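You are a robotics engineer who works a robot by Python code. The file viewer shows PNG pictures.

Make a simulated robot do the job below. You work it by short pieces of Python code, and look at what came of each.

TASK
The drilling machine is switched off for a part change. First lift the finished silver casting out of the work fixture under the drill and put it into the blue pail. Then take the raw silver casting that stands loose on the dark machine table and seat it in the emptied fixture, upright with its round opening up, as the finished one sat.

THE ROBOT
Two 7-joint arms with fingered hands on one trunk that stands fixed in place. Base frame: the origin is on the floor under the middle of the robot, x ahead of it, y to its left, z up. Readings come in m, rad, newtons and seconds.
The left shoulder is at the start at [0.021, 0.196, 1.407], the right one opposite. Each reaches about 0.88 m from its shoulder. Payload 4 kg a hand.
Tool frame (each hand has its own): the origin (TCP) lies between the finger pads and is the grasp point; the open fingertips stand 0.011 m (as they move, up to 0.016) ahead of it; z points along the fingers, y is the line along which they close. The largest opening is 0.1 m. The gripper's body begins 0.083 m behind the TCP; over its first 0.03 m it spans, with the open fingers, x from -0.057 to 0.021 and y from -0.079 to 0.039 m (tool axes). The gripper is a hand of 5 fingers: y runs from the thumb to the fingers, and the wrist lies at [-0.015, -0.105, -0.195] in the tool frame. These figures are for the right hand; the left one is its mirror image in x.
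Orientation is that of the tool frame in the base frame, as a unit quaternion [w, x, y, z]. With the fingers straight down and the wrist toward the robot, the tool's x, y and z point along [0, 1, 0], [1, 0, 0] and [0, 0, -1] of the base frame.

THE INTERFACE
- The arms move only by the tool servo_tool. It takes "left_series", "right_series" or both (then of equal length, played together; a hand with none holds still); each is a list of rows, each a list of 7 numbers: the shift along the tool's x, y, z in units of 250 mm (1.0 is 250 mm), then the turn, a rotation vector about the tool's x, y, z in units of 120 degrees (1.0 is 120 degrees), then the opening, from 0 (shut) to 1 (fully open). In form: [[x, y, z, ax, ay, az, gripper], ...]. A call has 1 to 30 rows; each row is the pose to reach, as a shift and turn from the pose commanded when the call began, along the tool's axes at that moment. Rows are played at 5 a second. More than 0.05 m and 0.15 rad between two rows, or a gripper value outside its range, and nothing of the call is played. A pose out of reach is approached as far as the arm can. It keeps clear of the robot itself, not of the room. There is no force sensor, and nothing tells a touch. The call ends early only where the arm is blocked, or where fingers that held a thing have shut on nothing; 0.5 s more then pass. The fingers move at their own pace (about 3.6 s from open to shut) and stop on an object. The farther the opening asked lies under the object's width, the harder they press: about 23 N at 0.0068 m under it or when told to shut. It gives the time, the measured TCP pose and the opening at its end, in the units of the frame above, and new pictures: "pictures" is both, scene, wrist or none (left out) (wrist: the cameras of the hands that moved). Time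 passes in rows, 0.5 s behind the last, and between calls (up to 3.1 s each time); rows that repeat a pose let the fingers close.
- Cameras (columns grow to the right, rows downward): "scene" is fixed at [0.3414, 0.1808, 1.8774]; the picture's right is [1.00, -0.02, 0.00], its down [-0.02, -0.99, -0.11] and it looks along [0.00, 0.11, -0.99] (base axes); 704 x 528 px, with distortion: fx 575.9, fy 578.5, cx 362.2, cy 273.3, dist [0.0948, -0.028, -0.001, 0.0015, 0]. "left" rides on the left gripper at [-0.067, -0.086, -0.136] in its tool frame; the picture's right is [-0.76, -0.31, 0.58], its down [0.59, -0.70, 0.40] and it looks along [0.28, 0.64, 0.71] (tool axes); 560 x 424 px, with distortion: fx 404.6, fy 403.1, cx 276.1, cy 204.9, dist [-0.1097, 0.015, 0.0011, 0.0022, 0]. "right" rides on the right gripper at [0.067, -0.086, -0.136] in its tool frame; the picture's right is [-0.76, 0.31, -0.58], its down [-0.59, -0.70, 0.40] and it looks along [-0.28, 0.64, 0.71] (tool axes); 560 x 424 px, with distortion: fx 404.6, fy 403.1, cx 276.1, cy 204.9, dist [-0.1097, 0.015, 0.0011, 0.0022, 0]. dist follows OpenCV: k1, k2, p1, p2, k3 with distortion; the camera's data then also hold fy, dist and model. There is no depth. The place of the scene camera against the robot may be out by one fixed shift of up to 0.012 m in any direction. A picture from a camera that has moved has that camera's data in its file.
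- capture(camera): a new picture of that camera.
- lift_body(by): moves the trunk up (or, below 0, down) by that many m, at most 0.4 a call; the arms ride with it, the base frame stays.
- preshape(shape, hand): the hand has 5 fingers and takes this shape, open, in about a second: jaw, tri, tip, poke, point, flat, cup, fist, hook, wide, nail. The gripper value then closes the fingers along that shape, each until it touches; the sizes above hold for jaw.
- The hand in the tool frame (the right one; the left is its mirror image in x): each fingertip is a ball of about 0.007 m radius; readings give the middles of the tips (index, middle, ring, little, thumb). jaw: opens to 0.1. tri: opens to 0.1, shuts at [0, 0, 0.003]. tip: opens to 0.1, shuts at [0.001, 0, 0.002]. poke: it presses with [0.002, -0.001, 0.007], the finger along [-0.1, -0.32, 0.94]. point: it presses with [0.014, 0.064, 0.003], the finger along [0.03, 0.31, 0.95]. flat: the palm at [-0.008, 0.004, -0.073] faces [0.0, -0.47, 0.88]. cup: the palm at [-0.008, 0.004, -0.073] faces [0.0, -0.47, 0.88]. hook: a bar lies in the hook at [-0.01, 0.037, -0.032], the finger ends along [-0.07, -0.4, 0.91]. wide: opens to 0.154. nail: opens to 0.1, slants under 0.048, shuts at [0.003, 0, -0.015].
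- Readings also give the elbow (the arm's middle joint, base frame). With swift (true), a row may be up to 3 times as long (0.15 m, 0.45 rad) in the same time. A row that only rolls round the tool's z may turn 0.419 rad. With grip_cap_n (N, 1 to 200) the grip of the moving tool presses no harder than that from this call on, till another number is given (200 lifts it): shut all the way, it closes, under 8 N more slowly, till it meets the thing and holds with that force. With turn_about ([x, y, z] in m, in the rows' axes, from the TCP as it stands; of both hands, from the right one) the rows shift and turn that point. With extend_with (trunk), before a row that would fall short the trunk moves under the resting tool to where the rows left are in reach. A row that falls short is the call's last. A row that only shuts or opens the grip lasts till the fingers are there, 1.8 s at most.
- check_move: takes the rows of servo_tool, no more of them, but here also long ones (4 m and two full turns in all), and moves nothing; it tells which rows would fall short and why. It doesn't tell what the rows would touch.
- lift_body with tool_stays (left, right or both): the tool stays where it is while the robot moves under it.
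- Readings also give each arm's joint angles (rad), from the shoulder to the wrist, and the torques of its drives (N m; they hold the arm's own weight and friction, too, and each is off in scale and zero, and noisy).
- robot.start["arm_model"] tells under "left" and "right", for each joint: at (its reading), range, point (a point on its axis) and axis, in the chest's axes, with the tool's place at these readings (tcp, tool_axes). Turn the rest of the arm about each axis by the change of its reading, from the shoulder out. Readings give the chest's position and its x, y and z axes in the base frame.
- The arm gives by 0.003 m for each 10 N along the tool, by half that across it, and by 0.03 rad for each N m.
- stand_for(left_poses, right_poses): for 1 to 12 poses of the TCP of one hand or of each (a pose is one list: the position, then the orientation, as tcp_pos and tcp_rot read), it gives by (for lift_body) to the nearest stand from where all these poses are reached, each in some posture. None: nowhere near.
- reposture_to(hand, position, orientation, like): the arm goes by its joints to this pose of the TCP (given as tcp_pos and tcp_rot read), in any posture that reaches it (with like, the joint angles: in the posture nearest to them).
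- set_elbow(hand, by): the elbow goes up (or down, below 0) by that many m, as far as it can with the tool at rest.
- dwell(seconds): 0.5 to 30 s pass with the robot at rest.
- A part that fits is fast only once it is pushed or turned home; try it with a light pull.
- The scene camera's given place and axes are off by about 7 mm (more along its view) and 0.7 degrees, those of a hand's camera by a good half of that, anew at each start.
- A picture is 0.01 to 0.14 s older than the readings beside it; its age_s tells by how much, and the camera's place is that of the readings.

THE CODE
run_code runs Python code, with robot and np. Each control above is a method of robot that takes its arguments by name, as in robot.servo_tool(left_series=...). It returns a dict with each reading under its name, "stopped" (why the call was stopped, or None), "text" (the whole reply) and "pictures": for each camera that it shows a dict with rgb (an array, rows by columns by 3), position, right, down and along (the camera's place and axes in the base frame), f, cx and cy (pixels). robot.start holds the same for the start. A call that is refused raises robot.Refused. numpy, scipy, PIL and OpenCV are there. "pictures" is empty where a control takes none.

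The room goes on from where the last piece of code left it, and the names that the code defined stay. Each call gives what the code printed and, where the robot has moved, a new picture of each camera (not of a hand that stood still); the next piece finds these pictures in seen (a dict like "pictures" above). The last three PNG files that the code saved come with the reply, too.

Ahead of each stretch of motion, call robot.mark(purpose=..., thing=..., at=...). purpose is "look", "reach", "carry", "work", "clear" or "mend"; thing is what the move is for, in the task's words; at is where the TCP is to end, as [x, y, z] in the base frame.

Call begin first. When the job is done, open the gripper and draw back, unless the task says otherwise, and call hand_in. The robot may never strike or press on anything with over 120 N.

Request:
begin()

```text
The code runs in /workdir/runs/start0.
t: 0.0
left_tcp_pos: [0.3844, 0.4567, 1.2445]
left_tcp_rot: [0.0, 0.707, 0.707, 0.0]
left_width: 0.0997
left_shape: jaw
left_fingertips: [[-0.0063, 0.0552, -0.0001], [0.0105, 0.0575, 0.0048], [0.0287, 0.0574, 0.0003], [0.0437, 0.0531, -0.0215], [0.0003, -0.0572, 0.0032]]
left_joint angles: [-0.154, 1.065, 0.672, 2.112, 1.176, -1.585, 0.194]
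left_joint torques: [9.28, 8.59, 8.03, 1.59, 0.04, 1.06, 0.0]
left_elbow: [0.0202, 0.5042, 1.2572]
right_tcp_pos: [0.4495, 0.0338, 1.2682]
right_tcp_rot: [0.0, 0.707, 0.707, 0.001]
right_width: 0.0999
right_shape: jaw
right_fingertips: [[0.0059, 0.0554, -0.0002], [-0.011, 0.0573, 0.0038], [-0.0278, 0.0567, -0.0006], [-0.043, 0.053, -0.0215], [0.0002, -0.0584, 0.0026]]
right_joint angles: [1.632, 0.389, -1.454, 2.065, -2.108, 1.714, -1.539]
right_joint torques: [18.1, -0.59, 5.61, -2.08, -1.1, 0.2, 0.19]
right_elbow: [0.3508, -0.3002, 1.4297]
trunk travel left (down, up): [-0.604, 0.143]
chest position: [0.0018, 0.0009, 1.4063]
chest axes: [[1.0, 0.0001, -0.0049], [-0.0001, 1.0, -0.0001], [0.0049, 0.0001, 1.0]]
at 0 s; pictures: scene, right, left
```

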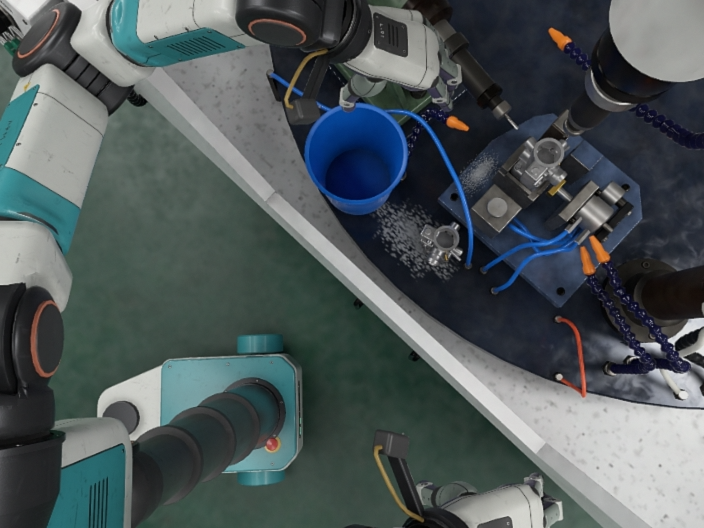

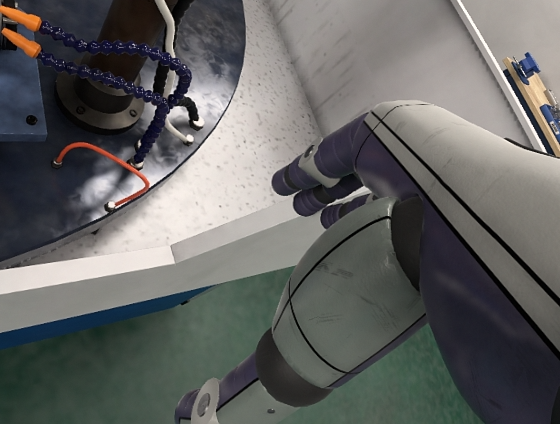

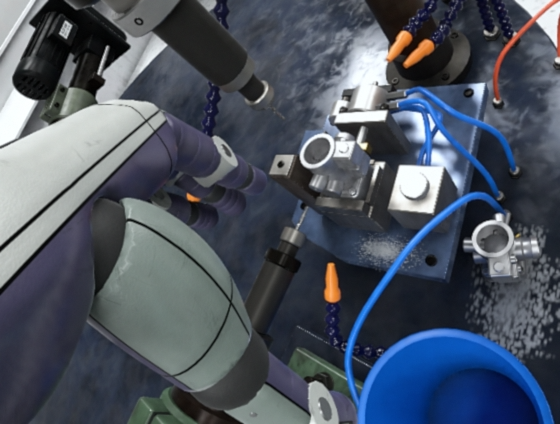

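```python
import numpy as np, cv2, json
from PIL import Image
S=robot.start
print(S.keys())
for k,v in S['pictures'].items():
    print(k,{a:(b if a!='rgb' else b.shape) for a,b in v.items()})
print(json.dumps(S['arm_model'],default=str))
def crop(img,x0,y0,x1,y1,s,name):
    im=Image.fromarray(np.asarray(img).astype(np.uint8)).crop((x0,y0,x1,y1)).resize((int((x1-x0)*s),int((y1-y0)*s)),Image.BICUBIC); im.save(name)
P=S['pictures']
crop(P['scene']['rgb'],400,80,660,320,4,'a.png')
crop(P['left']['rgb'],240,60,560,320,3.5,'b.png')
crop(P['scene']['rgb'],0,0,704,528,2,'c.png')
```

```text
dict_keys(['stopped', 'text', 't', 'left_tcp_pos', 'left_tcp_rot', 'left_width', 'left_shape', 'left_fingertips', 'left_joint angles', 'left_joint torques', 'left_elbow', 'right_tcp_pos', 'right_tcp_rot', 'right_width', 'right_shape', 'right_fingertips', 'right_joint angles', 'right_joint torques', 'right_elbow', 'trunk travel left (down, up)', 'chest position', 'chest axes', 'pictures', 'arm_model'])
scene {'position': array([0.3414, 0.1808, 1.8774]), 'right': array([ 0.9998, -0.0217,  0.    ]), 'down': array([-0.0216, -0.9932, -0.1143]), 'along': array([ 0.0025,  0.1142, -0.9935]), 'f': 575.9, 'cx': 362.2, 'cy': 273.3, 'fy': 578.5, 'dist': array([ 0.0948, -0.028 , -0.001 ,  0.0015,  0.    ]), 'model': 'radial', 'age_s': 0.079, 'rgb': (528, 704, 3)}
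right {'position': array([0.3653, 0.0992, 1.4035]), 'right': array([ 0.3069, -0.7575,  0.5762]), 'down': array([-0.703 , -0.5885, -0.3994]), 'along': array([ 0.6416, -0.2824, -0.7132]), 'f': 404.6, 'cx': 276.1, 'cy': 204.9, 'fy': 403.1, 'dist': array([-0.1097,  0.015 ,  0.0011,  0.0022,  0.    ]), 'model': 'radial', 'age_s': 0.047, 'rgb': (424, 560, 3)}
left {'position': array([0.2982, 0.391 , 1.3807]), 'right': array([-0.3069, -0.7567, -0.5773]), 'down': array([-0.703 ,  0.5891, -0.3984]), 'along': array([ 0.6416,  0.2835, -0.7127]), 'f': 404.6, 'cx': 276.1, 'cy': 204.9, 'fy': 403.1, 'dist': array([-0.1097,  0.015 ,  0.0011,  0.0022,  0.    ]), 'model': 'radial', 'age_s': 0.044, 'rgb': (424, 560, 3)}
{"left": {"at": [-0.15341, 1.06535, 0.67143, 2.11185, 1.17688, -1.58441, 0.19356], "range": [[-1.15192, 2.96706], [-0.40143, 2.56563], [-2.56563, 2.56563], [0.03491, 2.51327], [-2.86234, 2.86234], [-2.00713, 2.00713], [-3.00197, 3.00197]], "point": [[0.0195, 0.125, 0.0003], [0.0195, 0.196, 0.0003], [0.0119, 0.2861, -0.0489], [0.0202, 0.5054, -0.1512], [0.11, 0.5135, -0.0957], [0.2764, 0.472, 0.0347], [0.3098, 0.472, -0.0091]], "axis": [[0.0, -1.0, -0.0001], [0.9883, 0.0, -0.1524], [0.0738, -0.875, 0.4784], [0.5104, -0.379, -0.7719], [-0.7724, 0.1925, -0.6052], [-0.1531, -0.9813, -0.1167], [-0.6058, -0.0001, 0.7957]], "slides": [false, false, false, false, false, false, false], "tcp": [0.3826, 0.457, -0.1598], "tool_axes": [[0.0, 1.0, 0.0001], [1.0, 0.0, 0.0049], [0.0049, 0.0001, -1.0]]}, "right": {"at": [1.63153, 0.38938, -1.45351, 2.06403, -2.10783, 1.71461, -1.53903], "range": [[-1.15192, 2.96706], [-0.40143, 2.56563], [-2.56563, 2.56563], [0.03491, 2.51327], [-2.86234, 2.86234], [-2.00713, 2.00713], [-3.00197, 3.00197]], "point": [[0.0195, -0.1254, 0.0003], [0.0195, -0.1964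, 0.0003], [0.1146, -0.2355, 0.0061], [0.3476, -0.2988, 0.0239], [0.3663, -0.1954, 0.0372], [0.3422, 0.0176, 0.058], [0.3755, 0.0177, 0.0143]], "axis": [[0.0, -1.0, -0.0001], [0.0611, 0.0001, -0.9981], [0.9234, -0.3797, 0.0564], [-0.105, -0.1085, 0.9885], [-0.112, 0.989, 0.0966], [-0.7953, -0.0309, -0.6055], [0.6057, 0.0014, -0.7957]], "slides": [false, false, false, false, false, false, false], "tcp": [0.4484, 0.033, -0.1364], "tool_axes": [[-0.0002, 1.0, 0.0016], [1.0, 0.0002, 0.0049], [0.0049, 0.0016, -1.0]]}}
at 0 s; pictures: a.png, b.png, c.png
```

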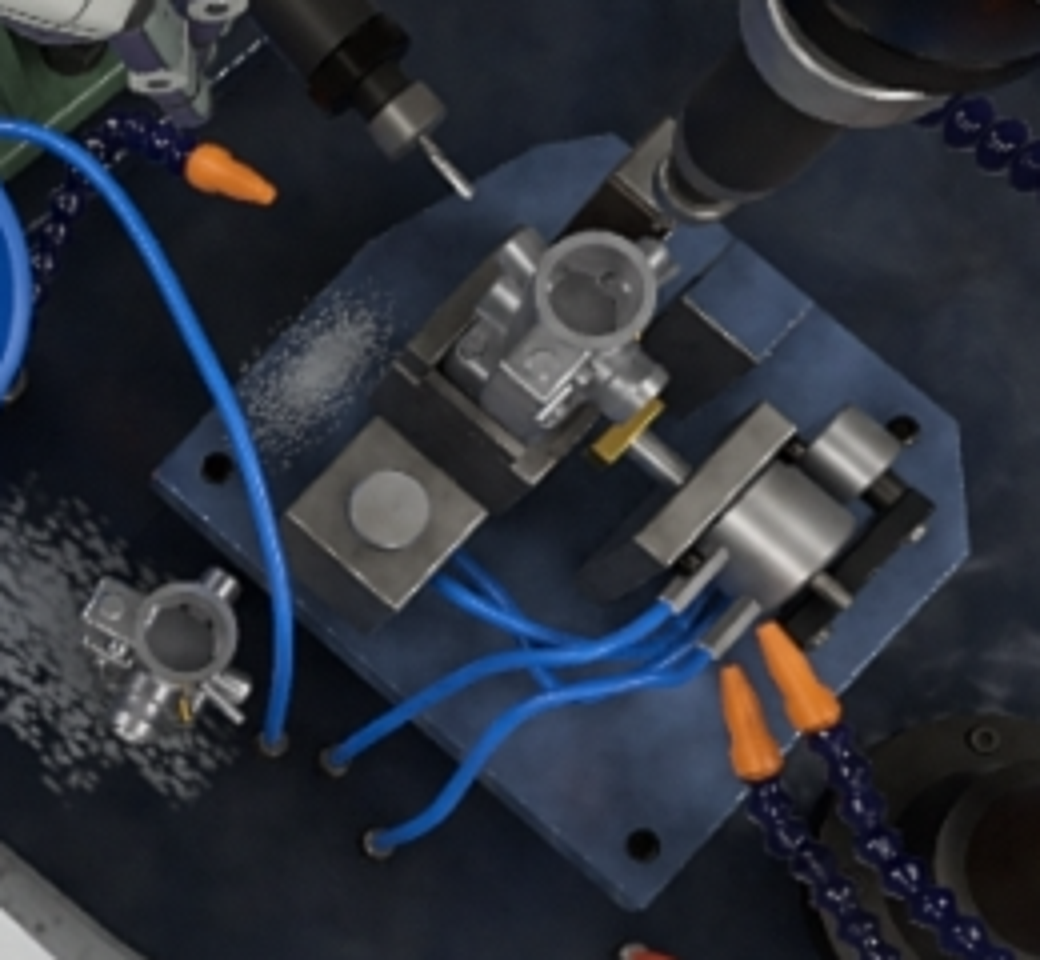

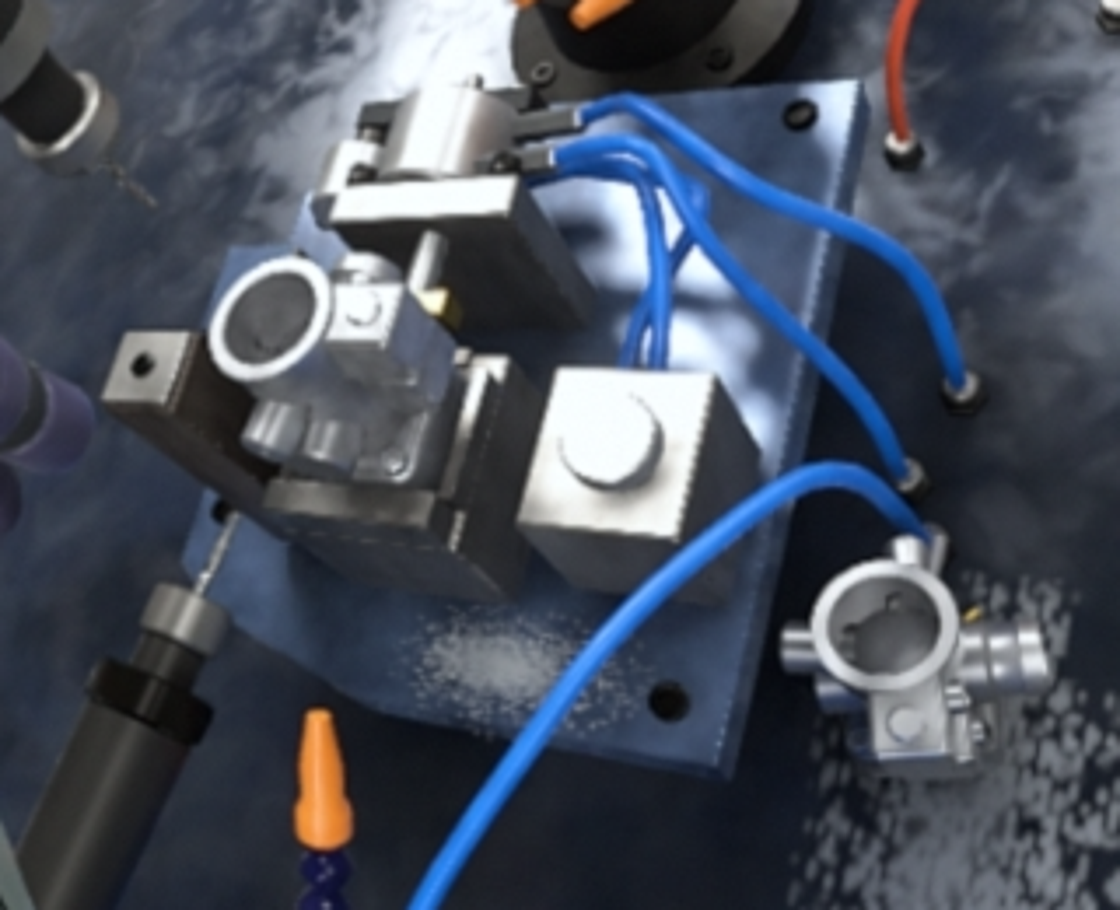

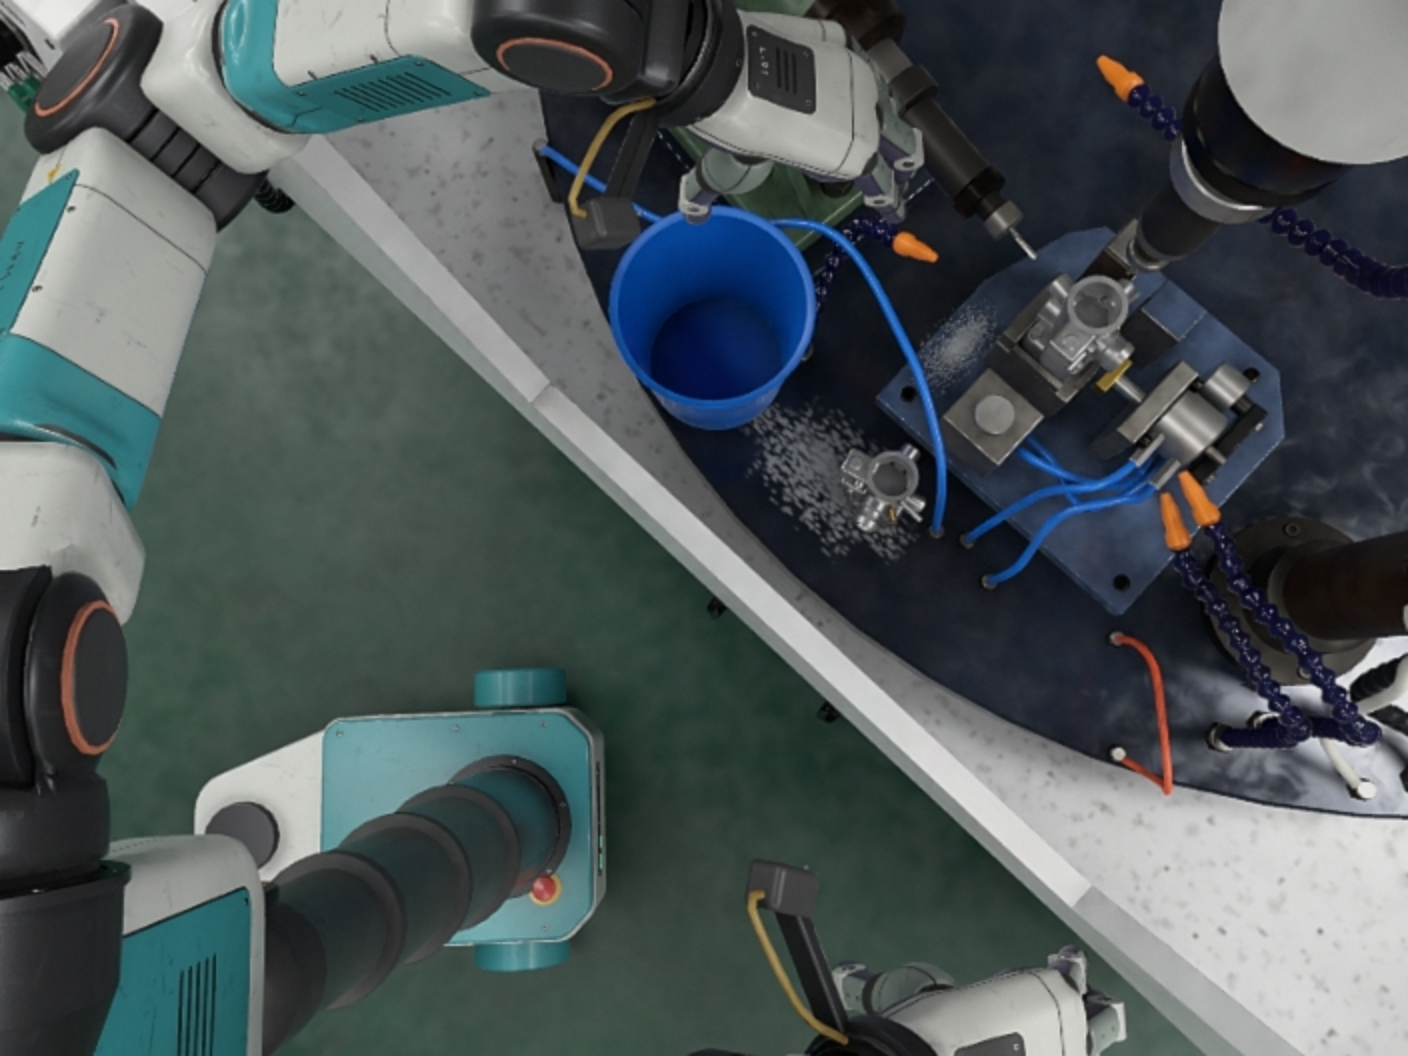

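```python
from scipy.spatial.transform import Rotation as R
from PIL import ImageDraw
def K(c): return np.array([[c['f'],0,c['cx']],[0,c.get('fy',c['f']),c['cy']],[0,0,1.]])
def Rc(c):
    M=np.array([c['right'],c['down'],c['along']]).T
    u,s,vt=np.linalg.svd(M); return u@vt
def ray(c,uv):
    p=cv2.undistortPoints(np.array([[uv]],float),K(c),np.array(c['dist'],float))[0,0]
    d=Rc(c)@np.array([p[0],p[1],1.]); return np.array(c['position']),d/np.linalg.norm(d)
def proj(c,X):
    X=np.atleast_2d(np.array(X,float)); Y=(X-np.array(c['position']))@Rc(c)
    return cv2.projectPoints(Y,np.zeros(3),np.zeros(3),K(c),np.array(c['dist'],float))[0][:,0]
def atz(c,uv,z):
    o,d=ray(c,uv); return o+d*(z-o[2])/d[2]
def tri(*obs):
    A=np.zeros((3,3));b=np.zeros(3);rs=[]
    for c,uv in obs:
        o,d=ray(c,uv);M=np.eye(3)-np.outer(d,d);A+=M;b+=M@o;rs.append((o,M))
    X=np.linalg.solve(A,b); return X,[round(float(np.linalg.norm(M@(X-o))),4) for o,M in rs]
def gcrop(img,x0,y0,x1,y1,s,name,step=10,pts=None,gamma=1.0):
    a=np.asarray(img).astype(np.float32)
    a=(255*(a/255)**gamma).astype(np.uint8)
    im=Image.fromarray(a).crop((x0,y0,x1,y1)).resize((int((x1-x0)*s),int((y1-y0)*s)),Image.BICUBIC)
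    d=ImageDraw.Draw(im)
    for x in range((x0//step+1)*step,x1,step):
        X=(x-x0+.5)*s; d.line([(X,0),(X,8)],fill=(255,255,0)); d.text((X+2,8),str(x),fill=(255,255,0))
        for y in range((y0//step+1)*step,y1,step):
            Y=(y-y0+.5)*s; d.ellipse([X-1,Y-1,X+1,Y+1],fill=(255,255,0))
    for y in range((y0//step+1)*step,y1,step):
        Y=(y-y0+.5)*s; d.line([(0,Y),(8,Y)],fill=(255,255,0)); d.text((10,Y-4),str(y),fill=(255,255,0))
    if pts is not None:
        for p in pts:
            X=(p[0]-x0+.5)*s;Y=(p[1]-y0+.5)*s; d.ellipse([X-2,Y-2,X+2,Y+2],fill=(255,0,0))
    im.save(name)
np.set_printoptions(precision=4,suppress=True)
sc0,l0,r0=P['scene'],P['left'],P['right']
gcrop(sc0['rgb'],490,110,590,215,10,'a.png',gamma=.8)
gcrop(l0['rgb'],265,110,405,240,8,'b.png')
gcrop(sc0['rgb'],405,210,480,280,12,'c.png',gamma=.8)
```

```text
at 0 s; pictures: a.png, b.png, c.png
```

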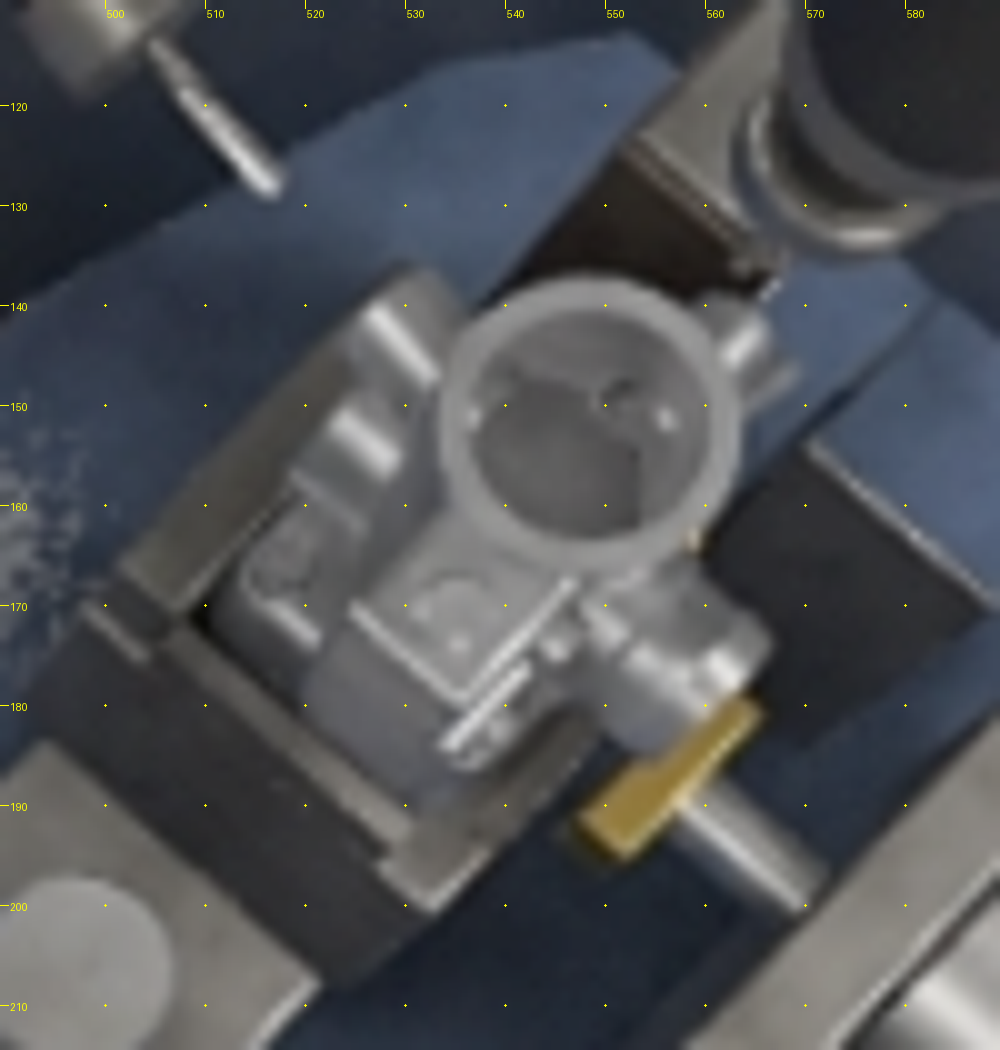

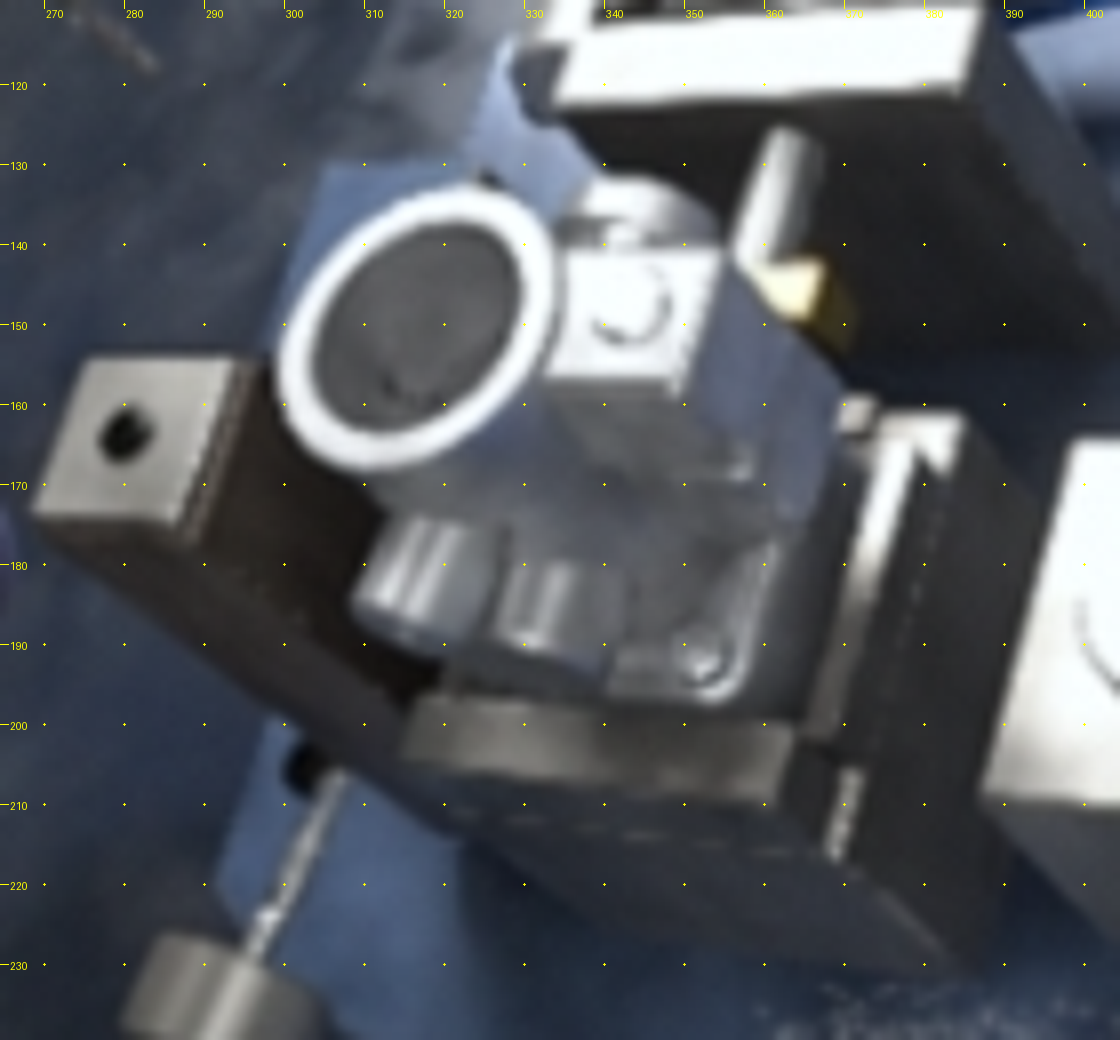

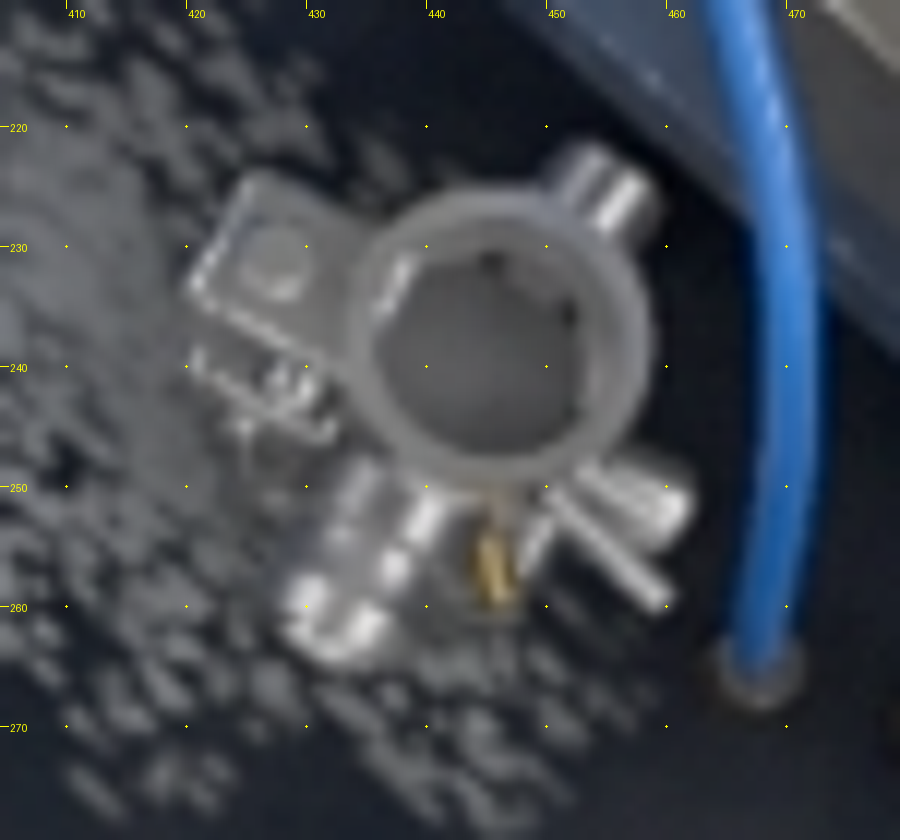

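```python
gcrop(l0['rgb'],450,195,555,295,10,'a.png')
gcrop(l0['rgb'],0,0,560,424,2.2,'b.png',step=20,gamma=.8)
gcrop(r0['rgb'],0,0,280,240,4,'c.png',step=20,gamma=.8)
print('fin rim',tri((sc0,(548.5,151.8)),(l0,(316.6,150.4))))
print('raw rim',tri((sc0,(446.2,237.6)),(l0,(492.3,238.3))))
print('fin boss',tri((sc0,(535,170.5)),(l0,(343,147))))
print('raw boss',tri((sc0,(427.2,231.3)),(l0,(498.2,266.5))))
print('side drill tip',tri((sc0,(517,129)),(l0,(307,206))))
```

```text
fin rim (array([0.6178, 0.4475, 1.0555]), [0.0015, 0.0015])
raw rim (array([0.4906, 0.3532, 0.8865]), [0.0008, 0.0008])
fin boss (array([0.5978, 0.421 , 1.0544]), [0.0017, 0.0017])
raw boss (array([0.4596, 0.3669, 0.8806]), [0.0003, 0.0003])
side drill tip (array([0.5811, 0.493 , 1.0313]), [0.0027, 0.0027])
at 0 s; pictures: a.png, b.png, c.png
```

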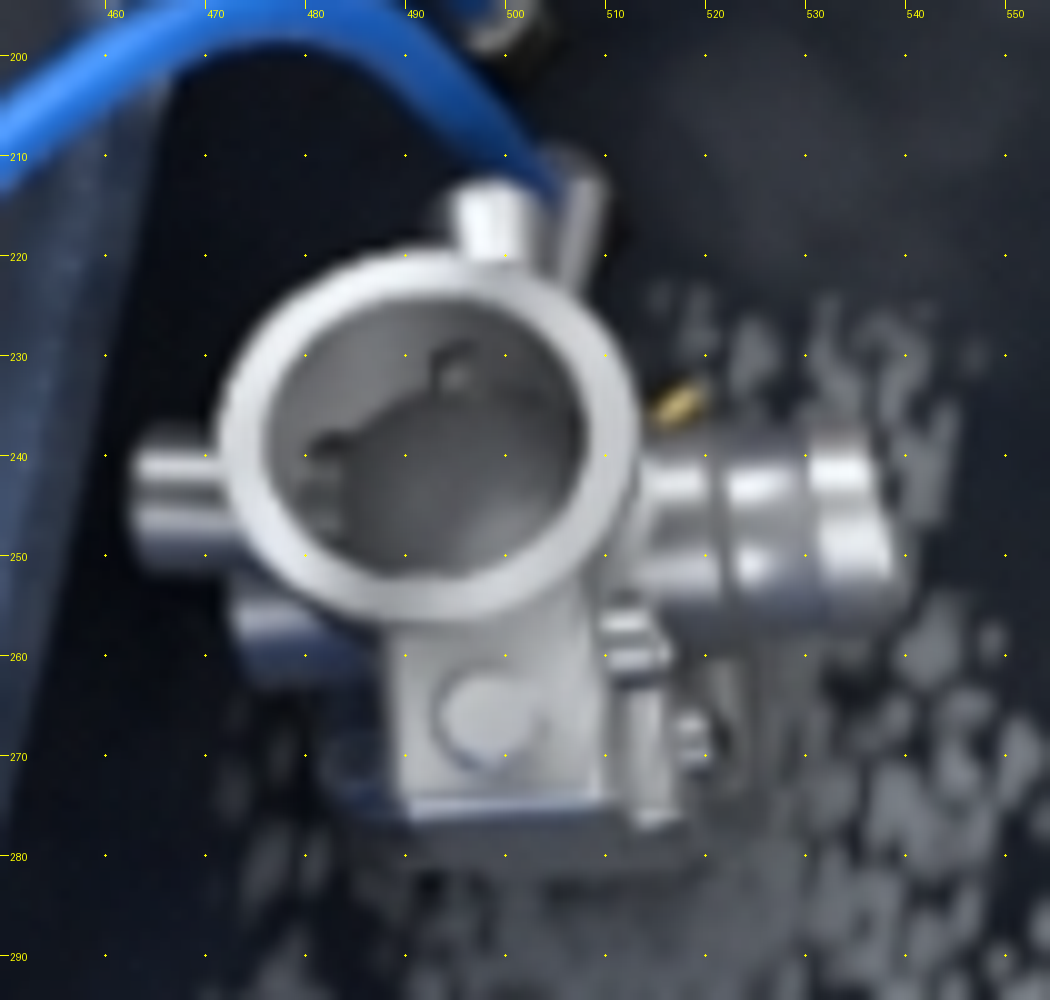

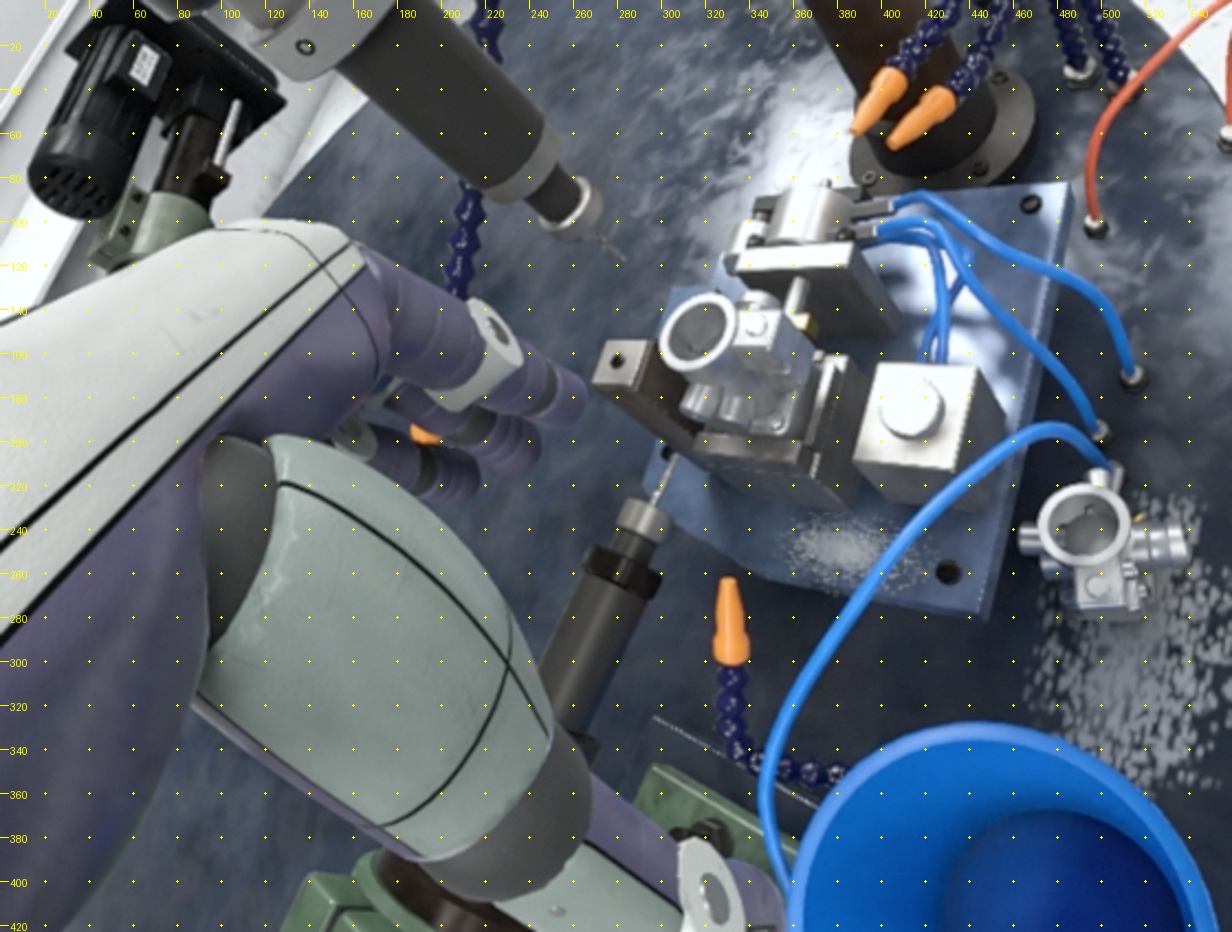

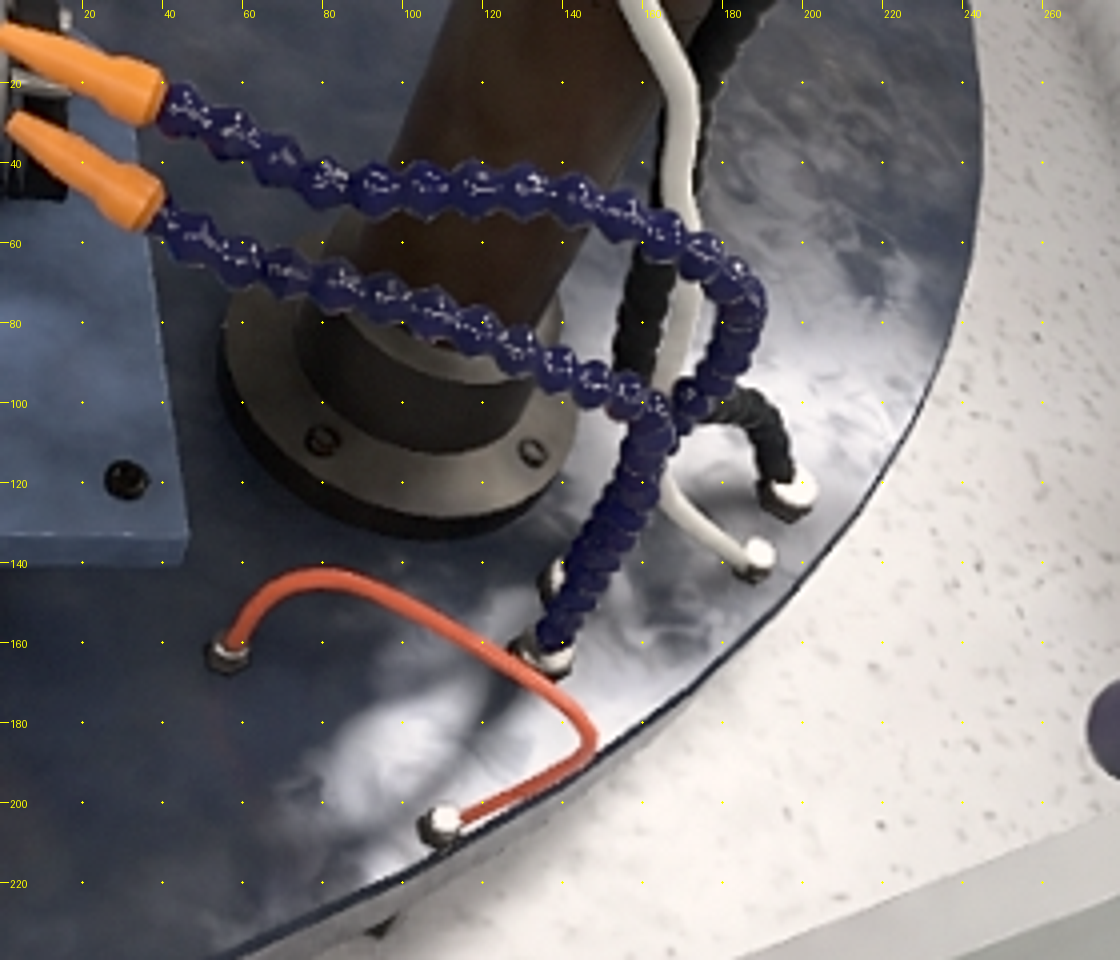

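```python
gcrop(sc0['rgb'],420,0,704,320,3.6,'a.png',step=20,gamma=.7)
gcrop(sc0['rgb'],260,40,500,300,4,'b.png',step=20,gamma=.7)
pairs={'hole near':((453.8,196.5),(430.5,259.5)),'hole right':((560.7,291),(468,92)),'hose1':((467.8,265),None),
'hose2':((483,270),(500,196)),'hose3':((494,290.5),(514.5,171)),'red':((558,319),(497.5,102)),
'knob':((497,206.7),(413.5,184.3)),'collet':((576,121),(261,94)),'nozzle L':((468,128.5),(331,262)),
'plate corner':((438,198),(449,276)),'clamp top c1':((591.5,181),(334,122)),'clamp top c2':((559.5,214),(384.5,121)),
'nozz1':((582,247),(405,66)),'nozz2':((591.5,236),(387,59)),
'fix corner':((532.5,200.5),(384.5,161.5)),'fix corner2':((501.5,166.5),(361,210)),'post':((552.5,122.5),(286,174.5))}
for k,(a,b) in pairs.items():
    if b: print(k,tri((sc0,a),(l0,b)))
print('hole right',tri((sc0,(560.7,291)),(r0,(31,119.3))),tri((l0,(468,92)),(r0,(31,119.3))))
print('red',tri((sc0,(558,319)),(r0,(56.5,163))),tri((l0,(497.5,102)),(r0,(56.5,163))))
print('nozz1',tri((sc0,(582,247)),(r0,(2,29))),tri((l0,(405,66)),(r0,(2,29))))
```

```text
hole near (array([0.5064, 0.425 , 0.8944]), [0.0012, 0.0012])
hole right (array([0.6728, 0.254 , 0.9085]), [0.0018, 0.0018])
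hose2 (array([0.5666, 0.3031, 0.8104]), [0.0024, 0.0024])
hose3 (array([0.5851, 0.2648, 0.8111]), [0.0021, 0.0021])
red (array([0.6954, 0.2097, 0.8166]), [0.0029, 0.0029])
knob (array([0.5611, 0.3873, 0.9713]), [0.0008, 0.0008])
collet (array([0.6164, 0.4479, 1.1637]), [0.0013, 0.0013])
nozzle L (array([0.5107, 0.5009, 1.0186]), [0.0028, 0.0028])
plate corner (array([0.4768, 0.4199, 0.898 ]), [0.0015, 0.0015])
clamp top c1 (array([0.7017, 0.4187, 0.9928]), [0.001, 0.001])
clamp top c2 (array([0.6517, 0.3684, 0.9881]), [0.0002, 0.0002])
nozz1 (array([0.6691, 0.3107, 1.0239]), [0.0, 0.0])
nozz2 (array([0.6754, 0.3232, 1.0448]), [0.0001, 0.0001])
fix corner (array([0.6201, 0.398 , 0.9617]), [0.0008, 0.0008])
fix corner2 (array([0.5698, 0.452 , 0.9776]), [0.0024, 0.0024])
post (array([0.6294, 0.4955, 1.044 ]), [0.002, 0.002])
hole right (array([0.6667, 0.2591, 0.9161]), [0.0063, 0.0063]) (array([0.6541, 0.2589, 0.9294]), [0.0005, 0.0005])
red (array([0.6927, 0.2174, 0.8154]), [0.0076, 0.0076]) (array([0.6722, 0.2169, 0.8445]), [0.001, 0.001])
nozz1 (array([0.6608, 0.3124, 1.035 ]), [0.0052, 0.0052]) (array([0.6543, 0.3138, 1.0378]), [0.0002, 0.0002])
at 0 s; pictures: a.png, b.png
```

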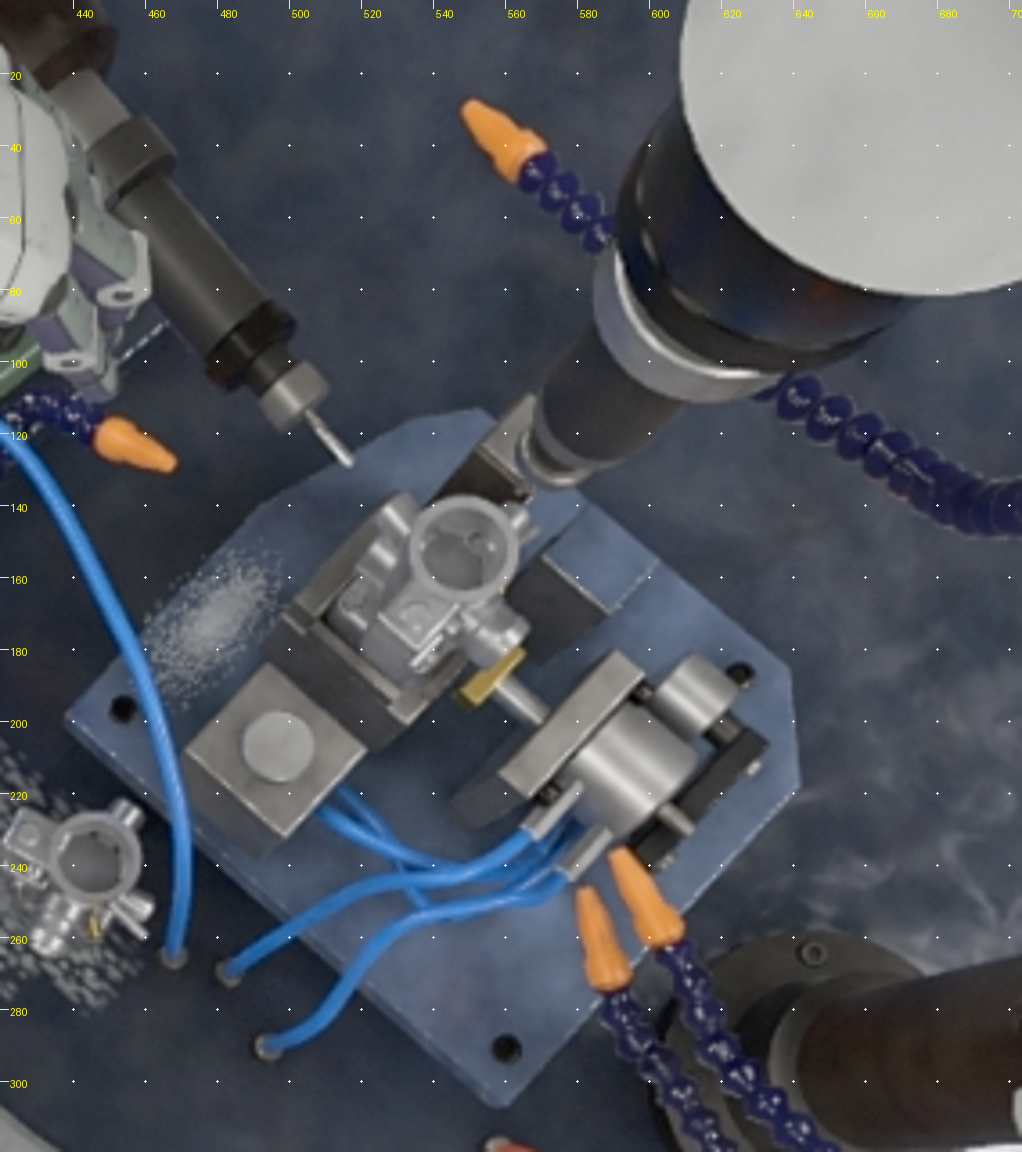

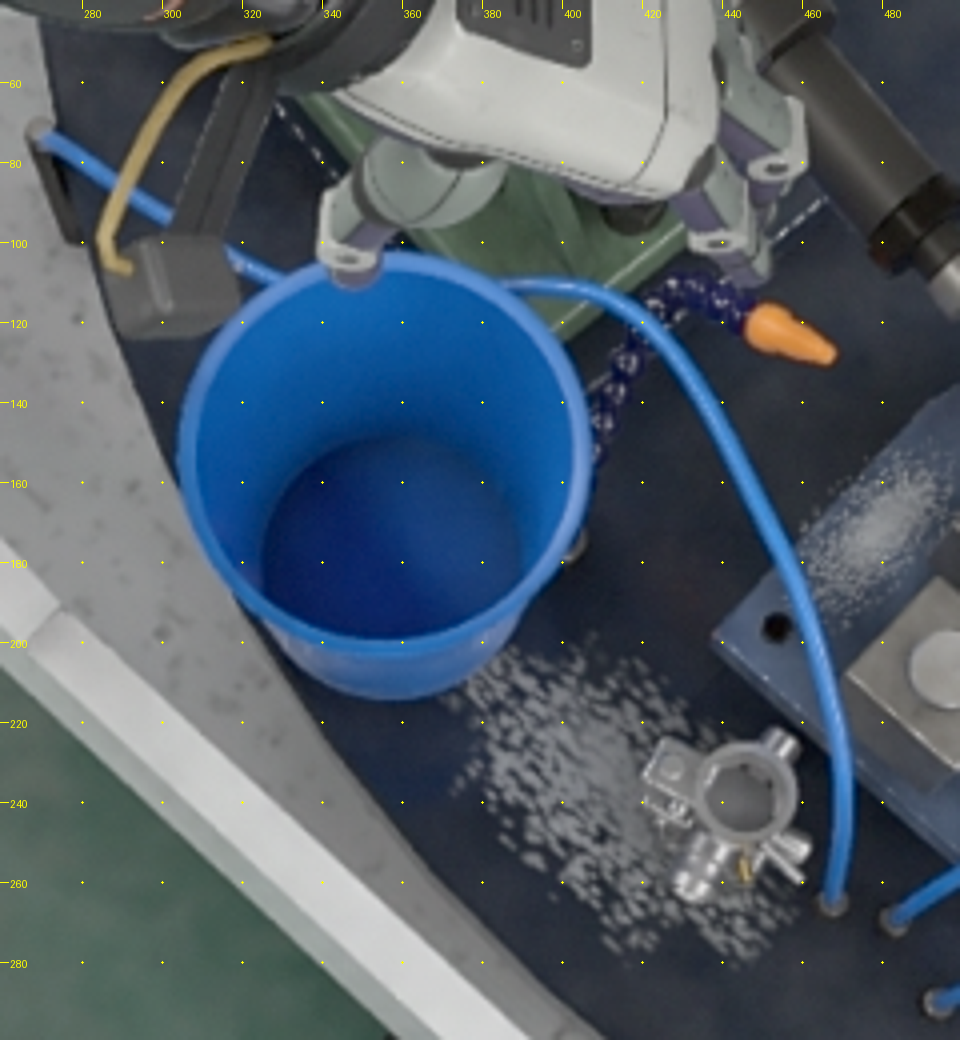

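```python
from scipy.optimize import least_squares
def fitcircle(obs,x0):
    def f(p):
        r=[]
        for c,pts in obs:
            for uv in pts:
                X=atz(c,uv,p[2]); r.append(np.hypot(X[0]-p[0],X[1]-p[1])-p[3])
        return r
    s=least_squares(f,x0); return s.x,np.abs(s.fun).max()
print('pail rim',fitcircle([(sc0,[(303.5,152),(407.7,152),(358,101.5),(355,203),(320,115.5),(393,117)]),(l0,[(445,327),(358.5,415),(552,418),(385,351),(510,353)])],[.33,.47,.97,.08]))
for z in (.80,.81,.82): print('pail bottom',atz(sc0,(324.5,180),z),atz(sc0,(389.5,180),z),atz(sc0,(357,148),z),atz(sc0,(357,214),z))
# drill along axis
def onaxis(c,uv,xy):
    o,d=ray(c,uv); t=((xy[0]-o[0])*d[0]+(xy[1]-o[1])*d[1])/(d[0]**2+d[1]**2); X=o+t*d; return X[2],np.hypot(X[0]-xy[0],X[1]-xy[1])
for n,uv in dict(tip=(284,118),colletL=(246,103),colletR=(269,80),colB=(271,104),spL=(224,90),spR=(254,58),sp2L=(154,32),sp2R=(190,-2),hL=(110,15),h=(135,37)).items():
    print(n,onaxis(l0,uv,(.6175,.4477)))
# hose
hs=[(467.8,263),(470,245),(470.3,230),(467,210),(461,192),(452,170),(443,150),(434,134),(424,121),(412,113),(400,110.5),(386,111)]
hl=np.array([(503,212),(492,200),(479,194),(465,197),(450,206),(430,222),(410,243),(390,272),(372,300),(357,325),(349,350),(348,370),(352,390),(357,405)],float)
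from scipy.interpolate import splprep,splev
tck,_=splprep(hl.T,s=2); hd=np.array(splev(np.linspace(0,1,300),tck)).T
for a in hs:
    e=[(tri((sc0,a),(l0,b))) for b in hd]; er=np.array([x[1][0] for x in e])
    idx=[i for i in range(1,299) if er[i]<=er[i-1] and er[i]<er[i+1] and er[i]<.004]
    print(a,[(e[i][0],er[i]) for i in idx][:3])
print('small boss end',tri((sc0,(528,140.5)),(l0,(316,185))),'2nd',tri((sc0,(522,154)),(l0,(333,190))),'screw',tri((sc0,(518,165)),(l0,(352,191))))
print('block c',tri((sc0,(525,170)),(l0,(349.5,157))),tri((sc0,(535.5,179.5)),(l0,(354.5,141))))
def Rt(psi,phi,roll=0):
    a,p=np.radians([psi,phi]); u=np.array([np.cos(a),np.sin(a),0]); v=np.array([-u[1],u[0],0])
    z=u*np.cos(p)-np.array([0,0,1.])*np.sin(p); return R.from_matrix(np.array([np.cross(v,z),v,z]).T)*R.from_rotvec([np.radians(roll),0,0])
def q(r): x=r.as_quat(); return [x[3],x[0],x[1],x[2]]
def fq(x): return R.from_quat([x[1],x[2],x[3],x[0]])
for psi in (40,52,62,70,80):
    ps=[[.615,.447,1.045]+q(Rt(psi,50)),[.615,.447,1.07]+q(Rt(psi,50))]
    r=robot.stand_for(left_poses=ps); print(psi,r['text'])
    r=robot.stand_for(left_poses=ps+[[.49,.353,.875]+q(Rt(psi-76,50))]); print('   +raw',r['text'])
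```

```text
pail rim (array([0.3379, 0.4874, 0.9607, 0.0848]), np.float64(0.005165659302098974))
pail bottom [0.2758 0.485  0.8   ] [0.4001 0.4823 0.8   ] [0.3393 0.5461 0.8   ] [0.3366 0.418  0.8   ]
pail bottom [0.2764 0.4822 0.81  ] [0.3996 0.4795 0.81  ] [0.3393 0.5427 0.81  ] [0.3367 0.4158 0.81  ]
pail bottom [0.2771 0.4794 0.82  ] [0.3991 0.4767 0.82  ] [0.3393 0.5393 0.82  ] [0.3367 0.4136 0.82  ]
tip (np.float64(1.1224081279579776), np.float64(0.0004328572860345897))
colletL (np.float64(1.1681204955182651), np.float64(0.014878414220797215))
colletR (np.float64(1.1668714081686224), np.float64(0.01519457943264415))
colB (np.float64(1.1459493511931236), np.float64(0.0005703789737073583))
spL (np.float64(1.1948173570888043), np.float64(0.019381861350144056))
spR (np.float64(1.1943171993864754), np.float64(0.01923634021899047))
sp2L (np.float64(1.274404310830947), np.float64(0.021337010373866972))
sp2R (np.float64(1.2704407362055716), np.float64(0.016212957209828006))
hL (np.float64(1.3071219903291267), np.float64(0.03269976168912508))
h (np.float64(1.2835324930627214), np.float64(0.03351638896797053))
(467.8, 263) [(array([0.5367, 0.3154, 0.8336]), np.float64(0.0))]
(470, 245) [(array([0.5243, 0.3335, 0.9254]), np.float64(0.0001))]
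(470.3, 230) [(array([0.5204, 0.3535, 0.9538]), np.float64(0.0))]
(467, 210) [(array([0.5136, 0.3832, 0.9683]), np.float64(0.0))]
(461, 192) [(array([0.5025, 0.409 , 0.9826]), np.float64(0.0))]
(452, 170) [(array([0.4897, 0.4449, 0.9826]), np.float64(0.0001))]
(443, 150) [(array([0.4776, 0.4802, 0.9747]), np.float64(0.0))]
(434, 134) [(array([0.4636, 0.5056, 0.9782]), np.float64(0.0001))]
(424, 121) [(array([0.4473, 0.5244, 0.9853]), np.float64(0.0001))]
(412, 113) [(array([0.4261, 0.5279, 1.0104]), np.float64(0.0))]
(400, 110.5) [(array([0.4033, 0.5092, 1.0676]), np.float64(0.0))]
(386, 111) [(array([0.3787, 0.4755, 1.1502]), np.float64(0.0))]
small boss end (array([0.5955, 0.4724, 1.0347]), [0.0015, 0.0015]) 2nd (array([0.5934, 0.4616, 1.0103]), [0.0032, 0.0032]) screw (array([0.5917, 0.4484, 0.9903]), [0.001, 0.001])
block c (array([0.5843, 0.4224, 1.051 ]), [0.0009, 0.0009]) (array([0.5992, 0.4083, 1.0497]), [0.001, 0.001])
40 by: -0.3
   +raw by: -0.3
52 by: -0.3
   +raw by: -0.3
62 by: -0.3
   +raw by: -0.3
70 by: -0.3
   +raw by: -0.3
80 by: None
   +raw by: None
at 0 s; pictures: scene
```

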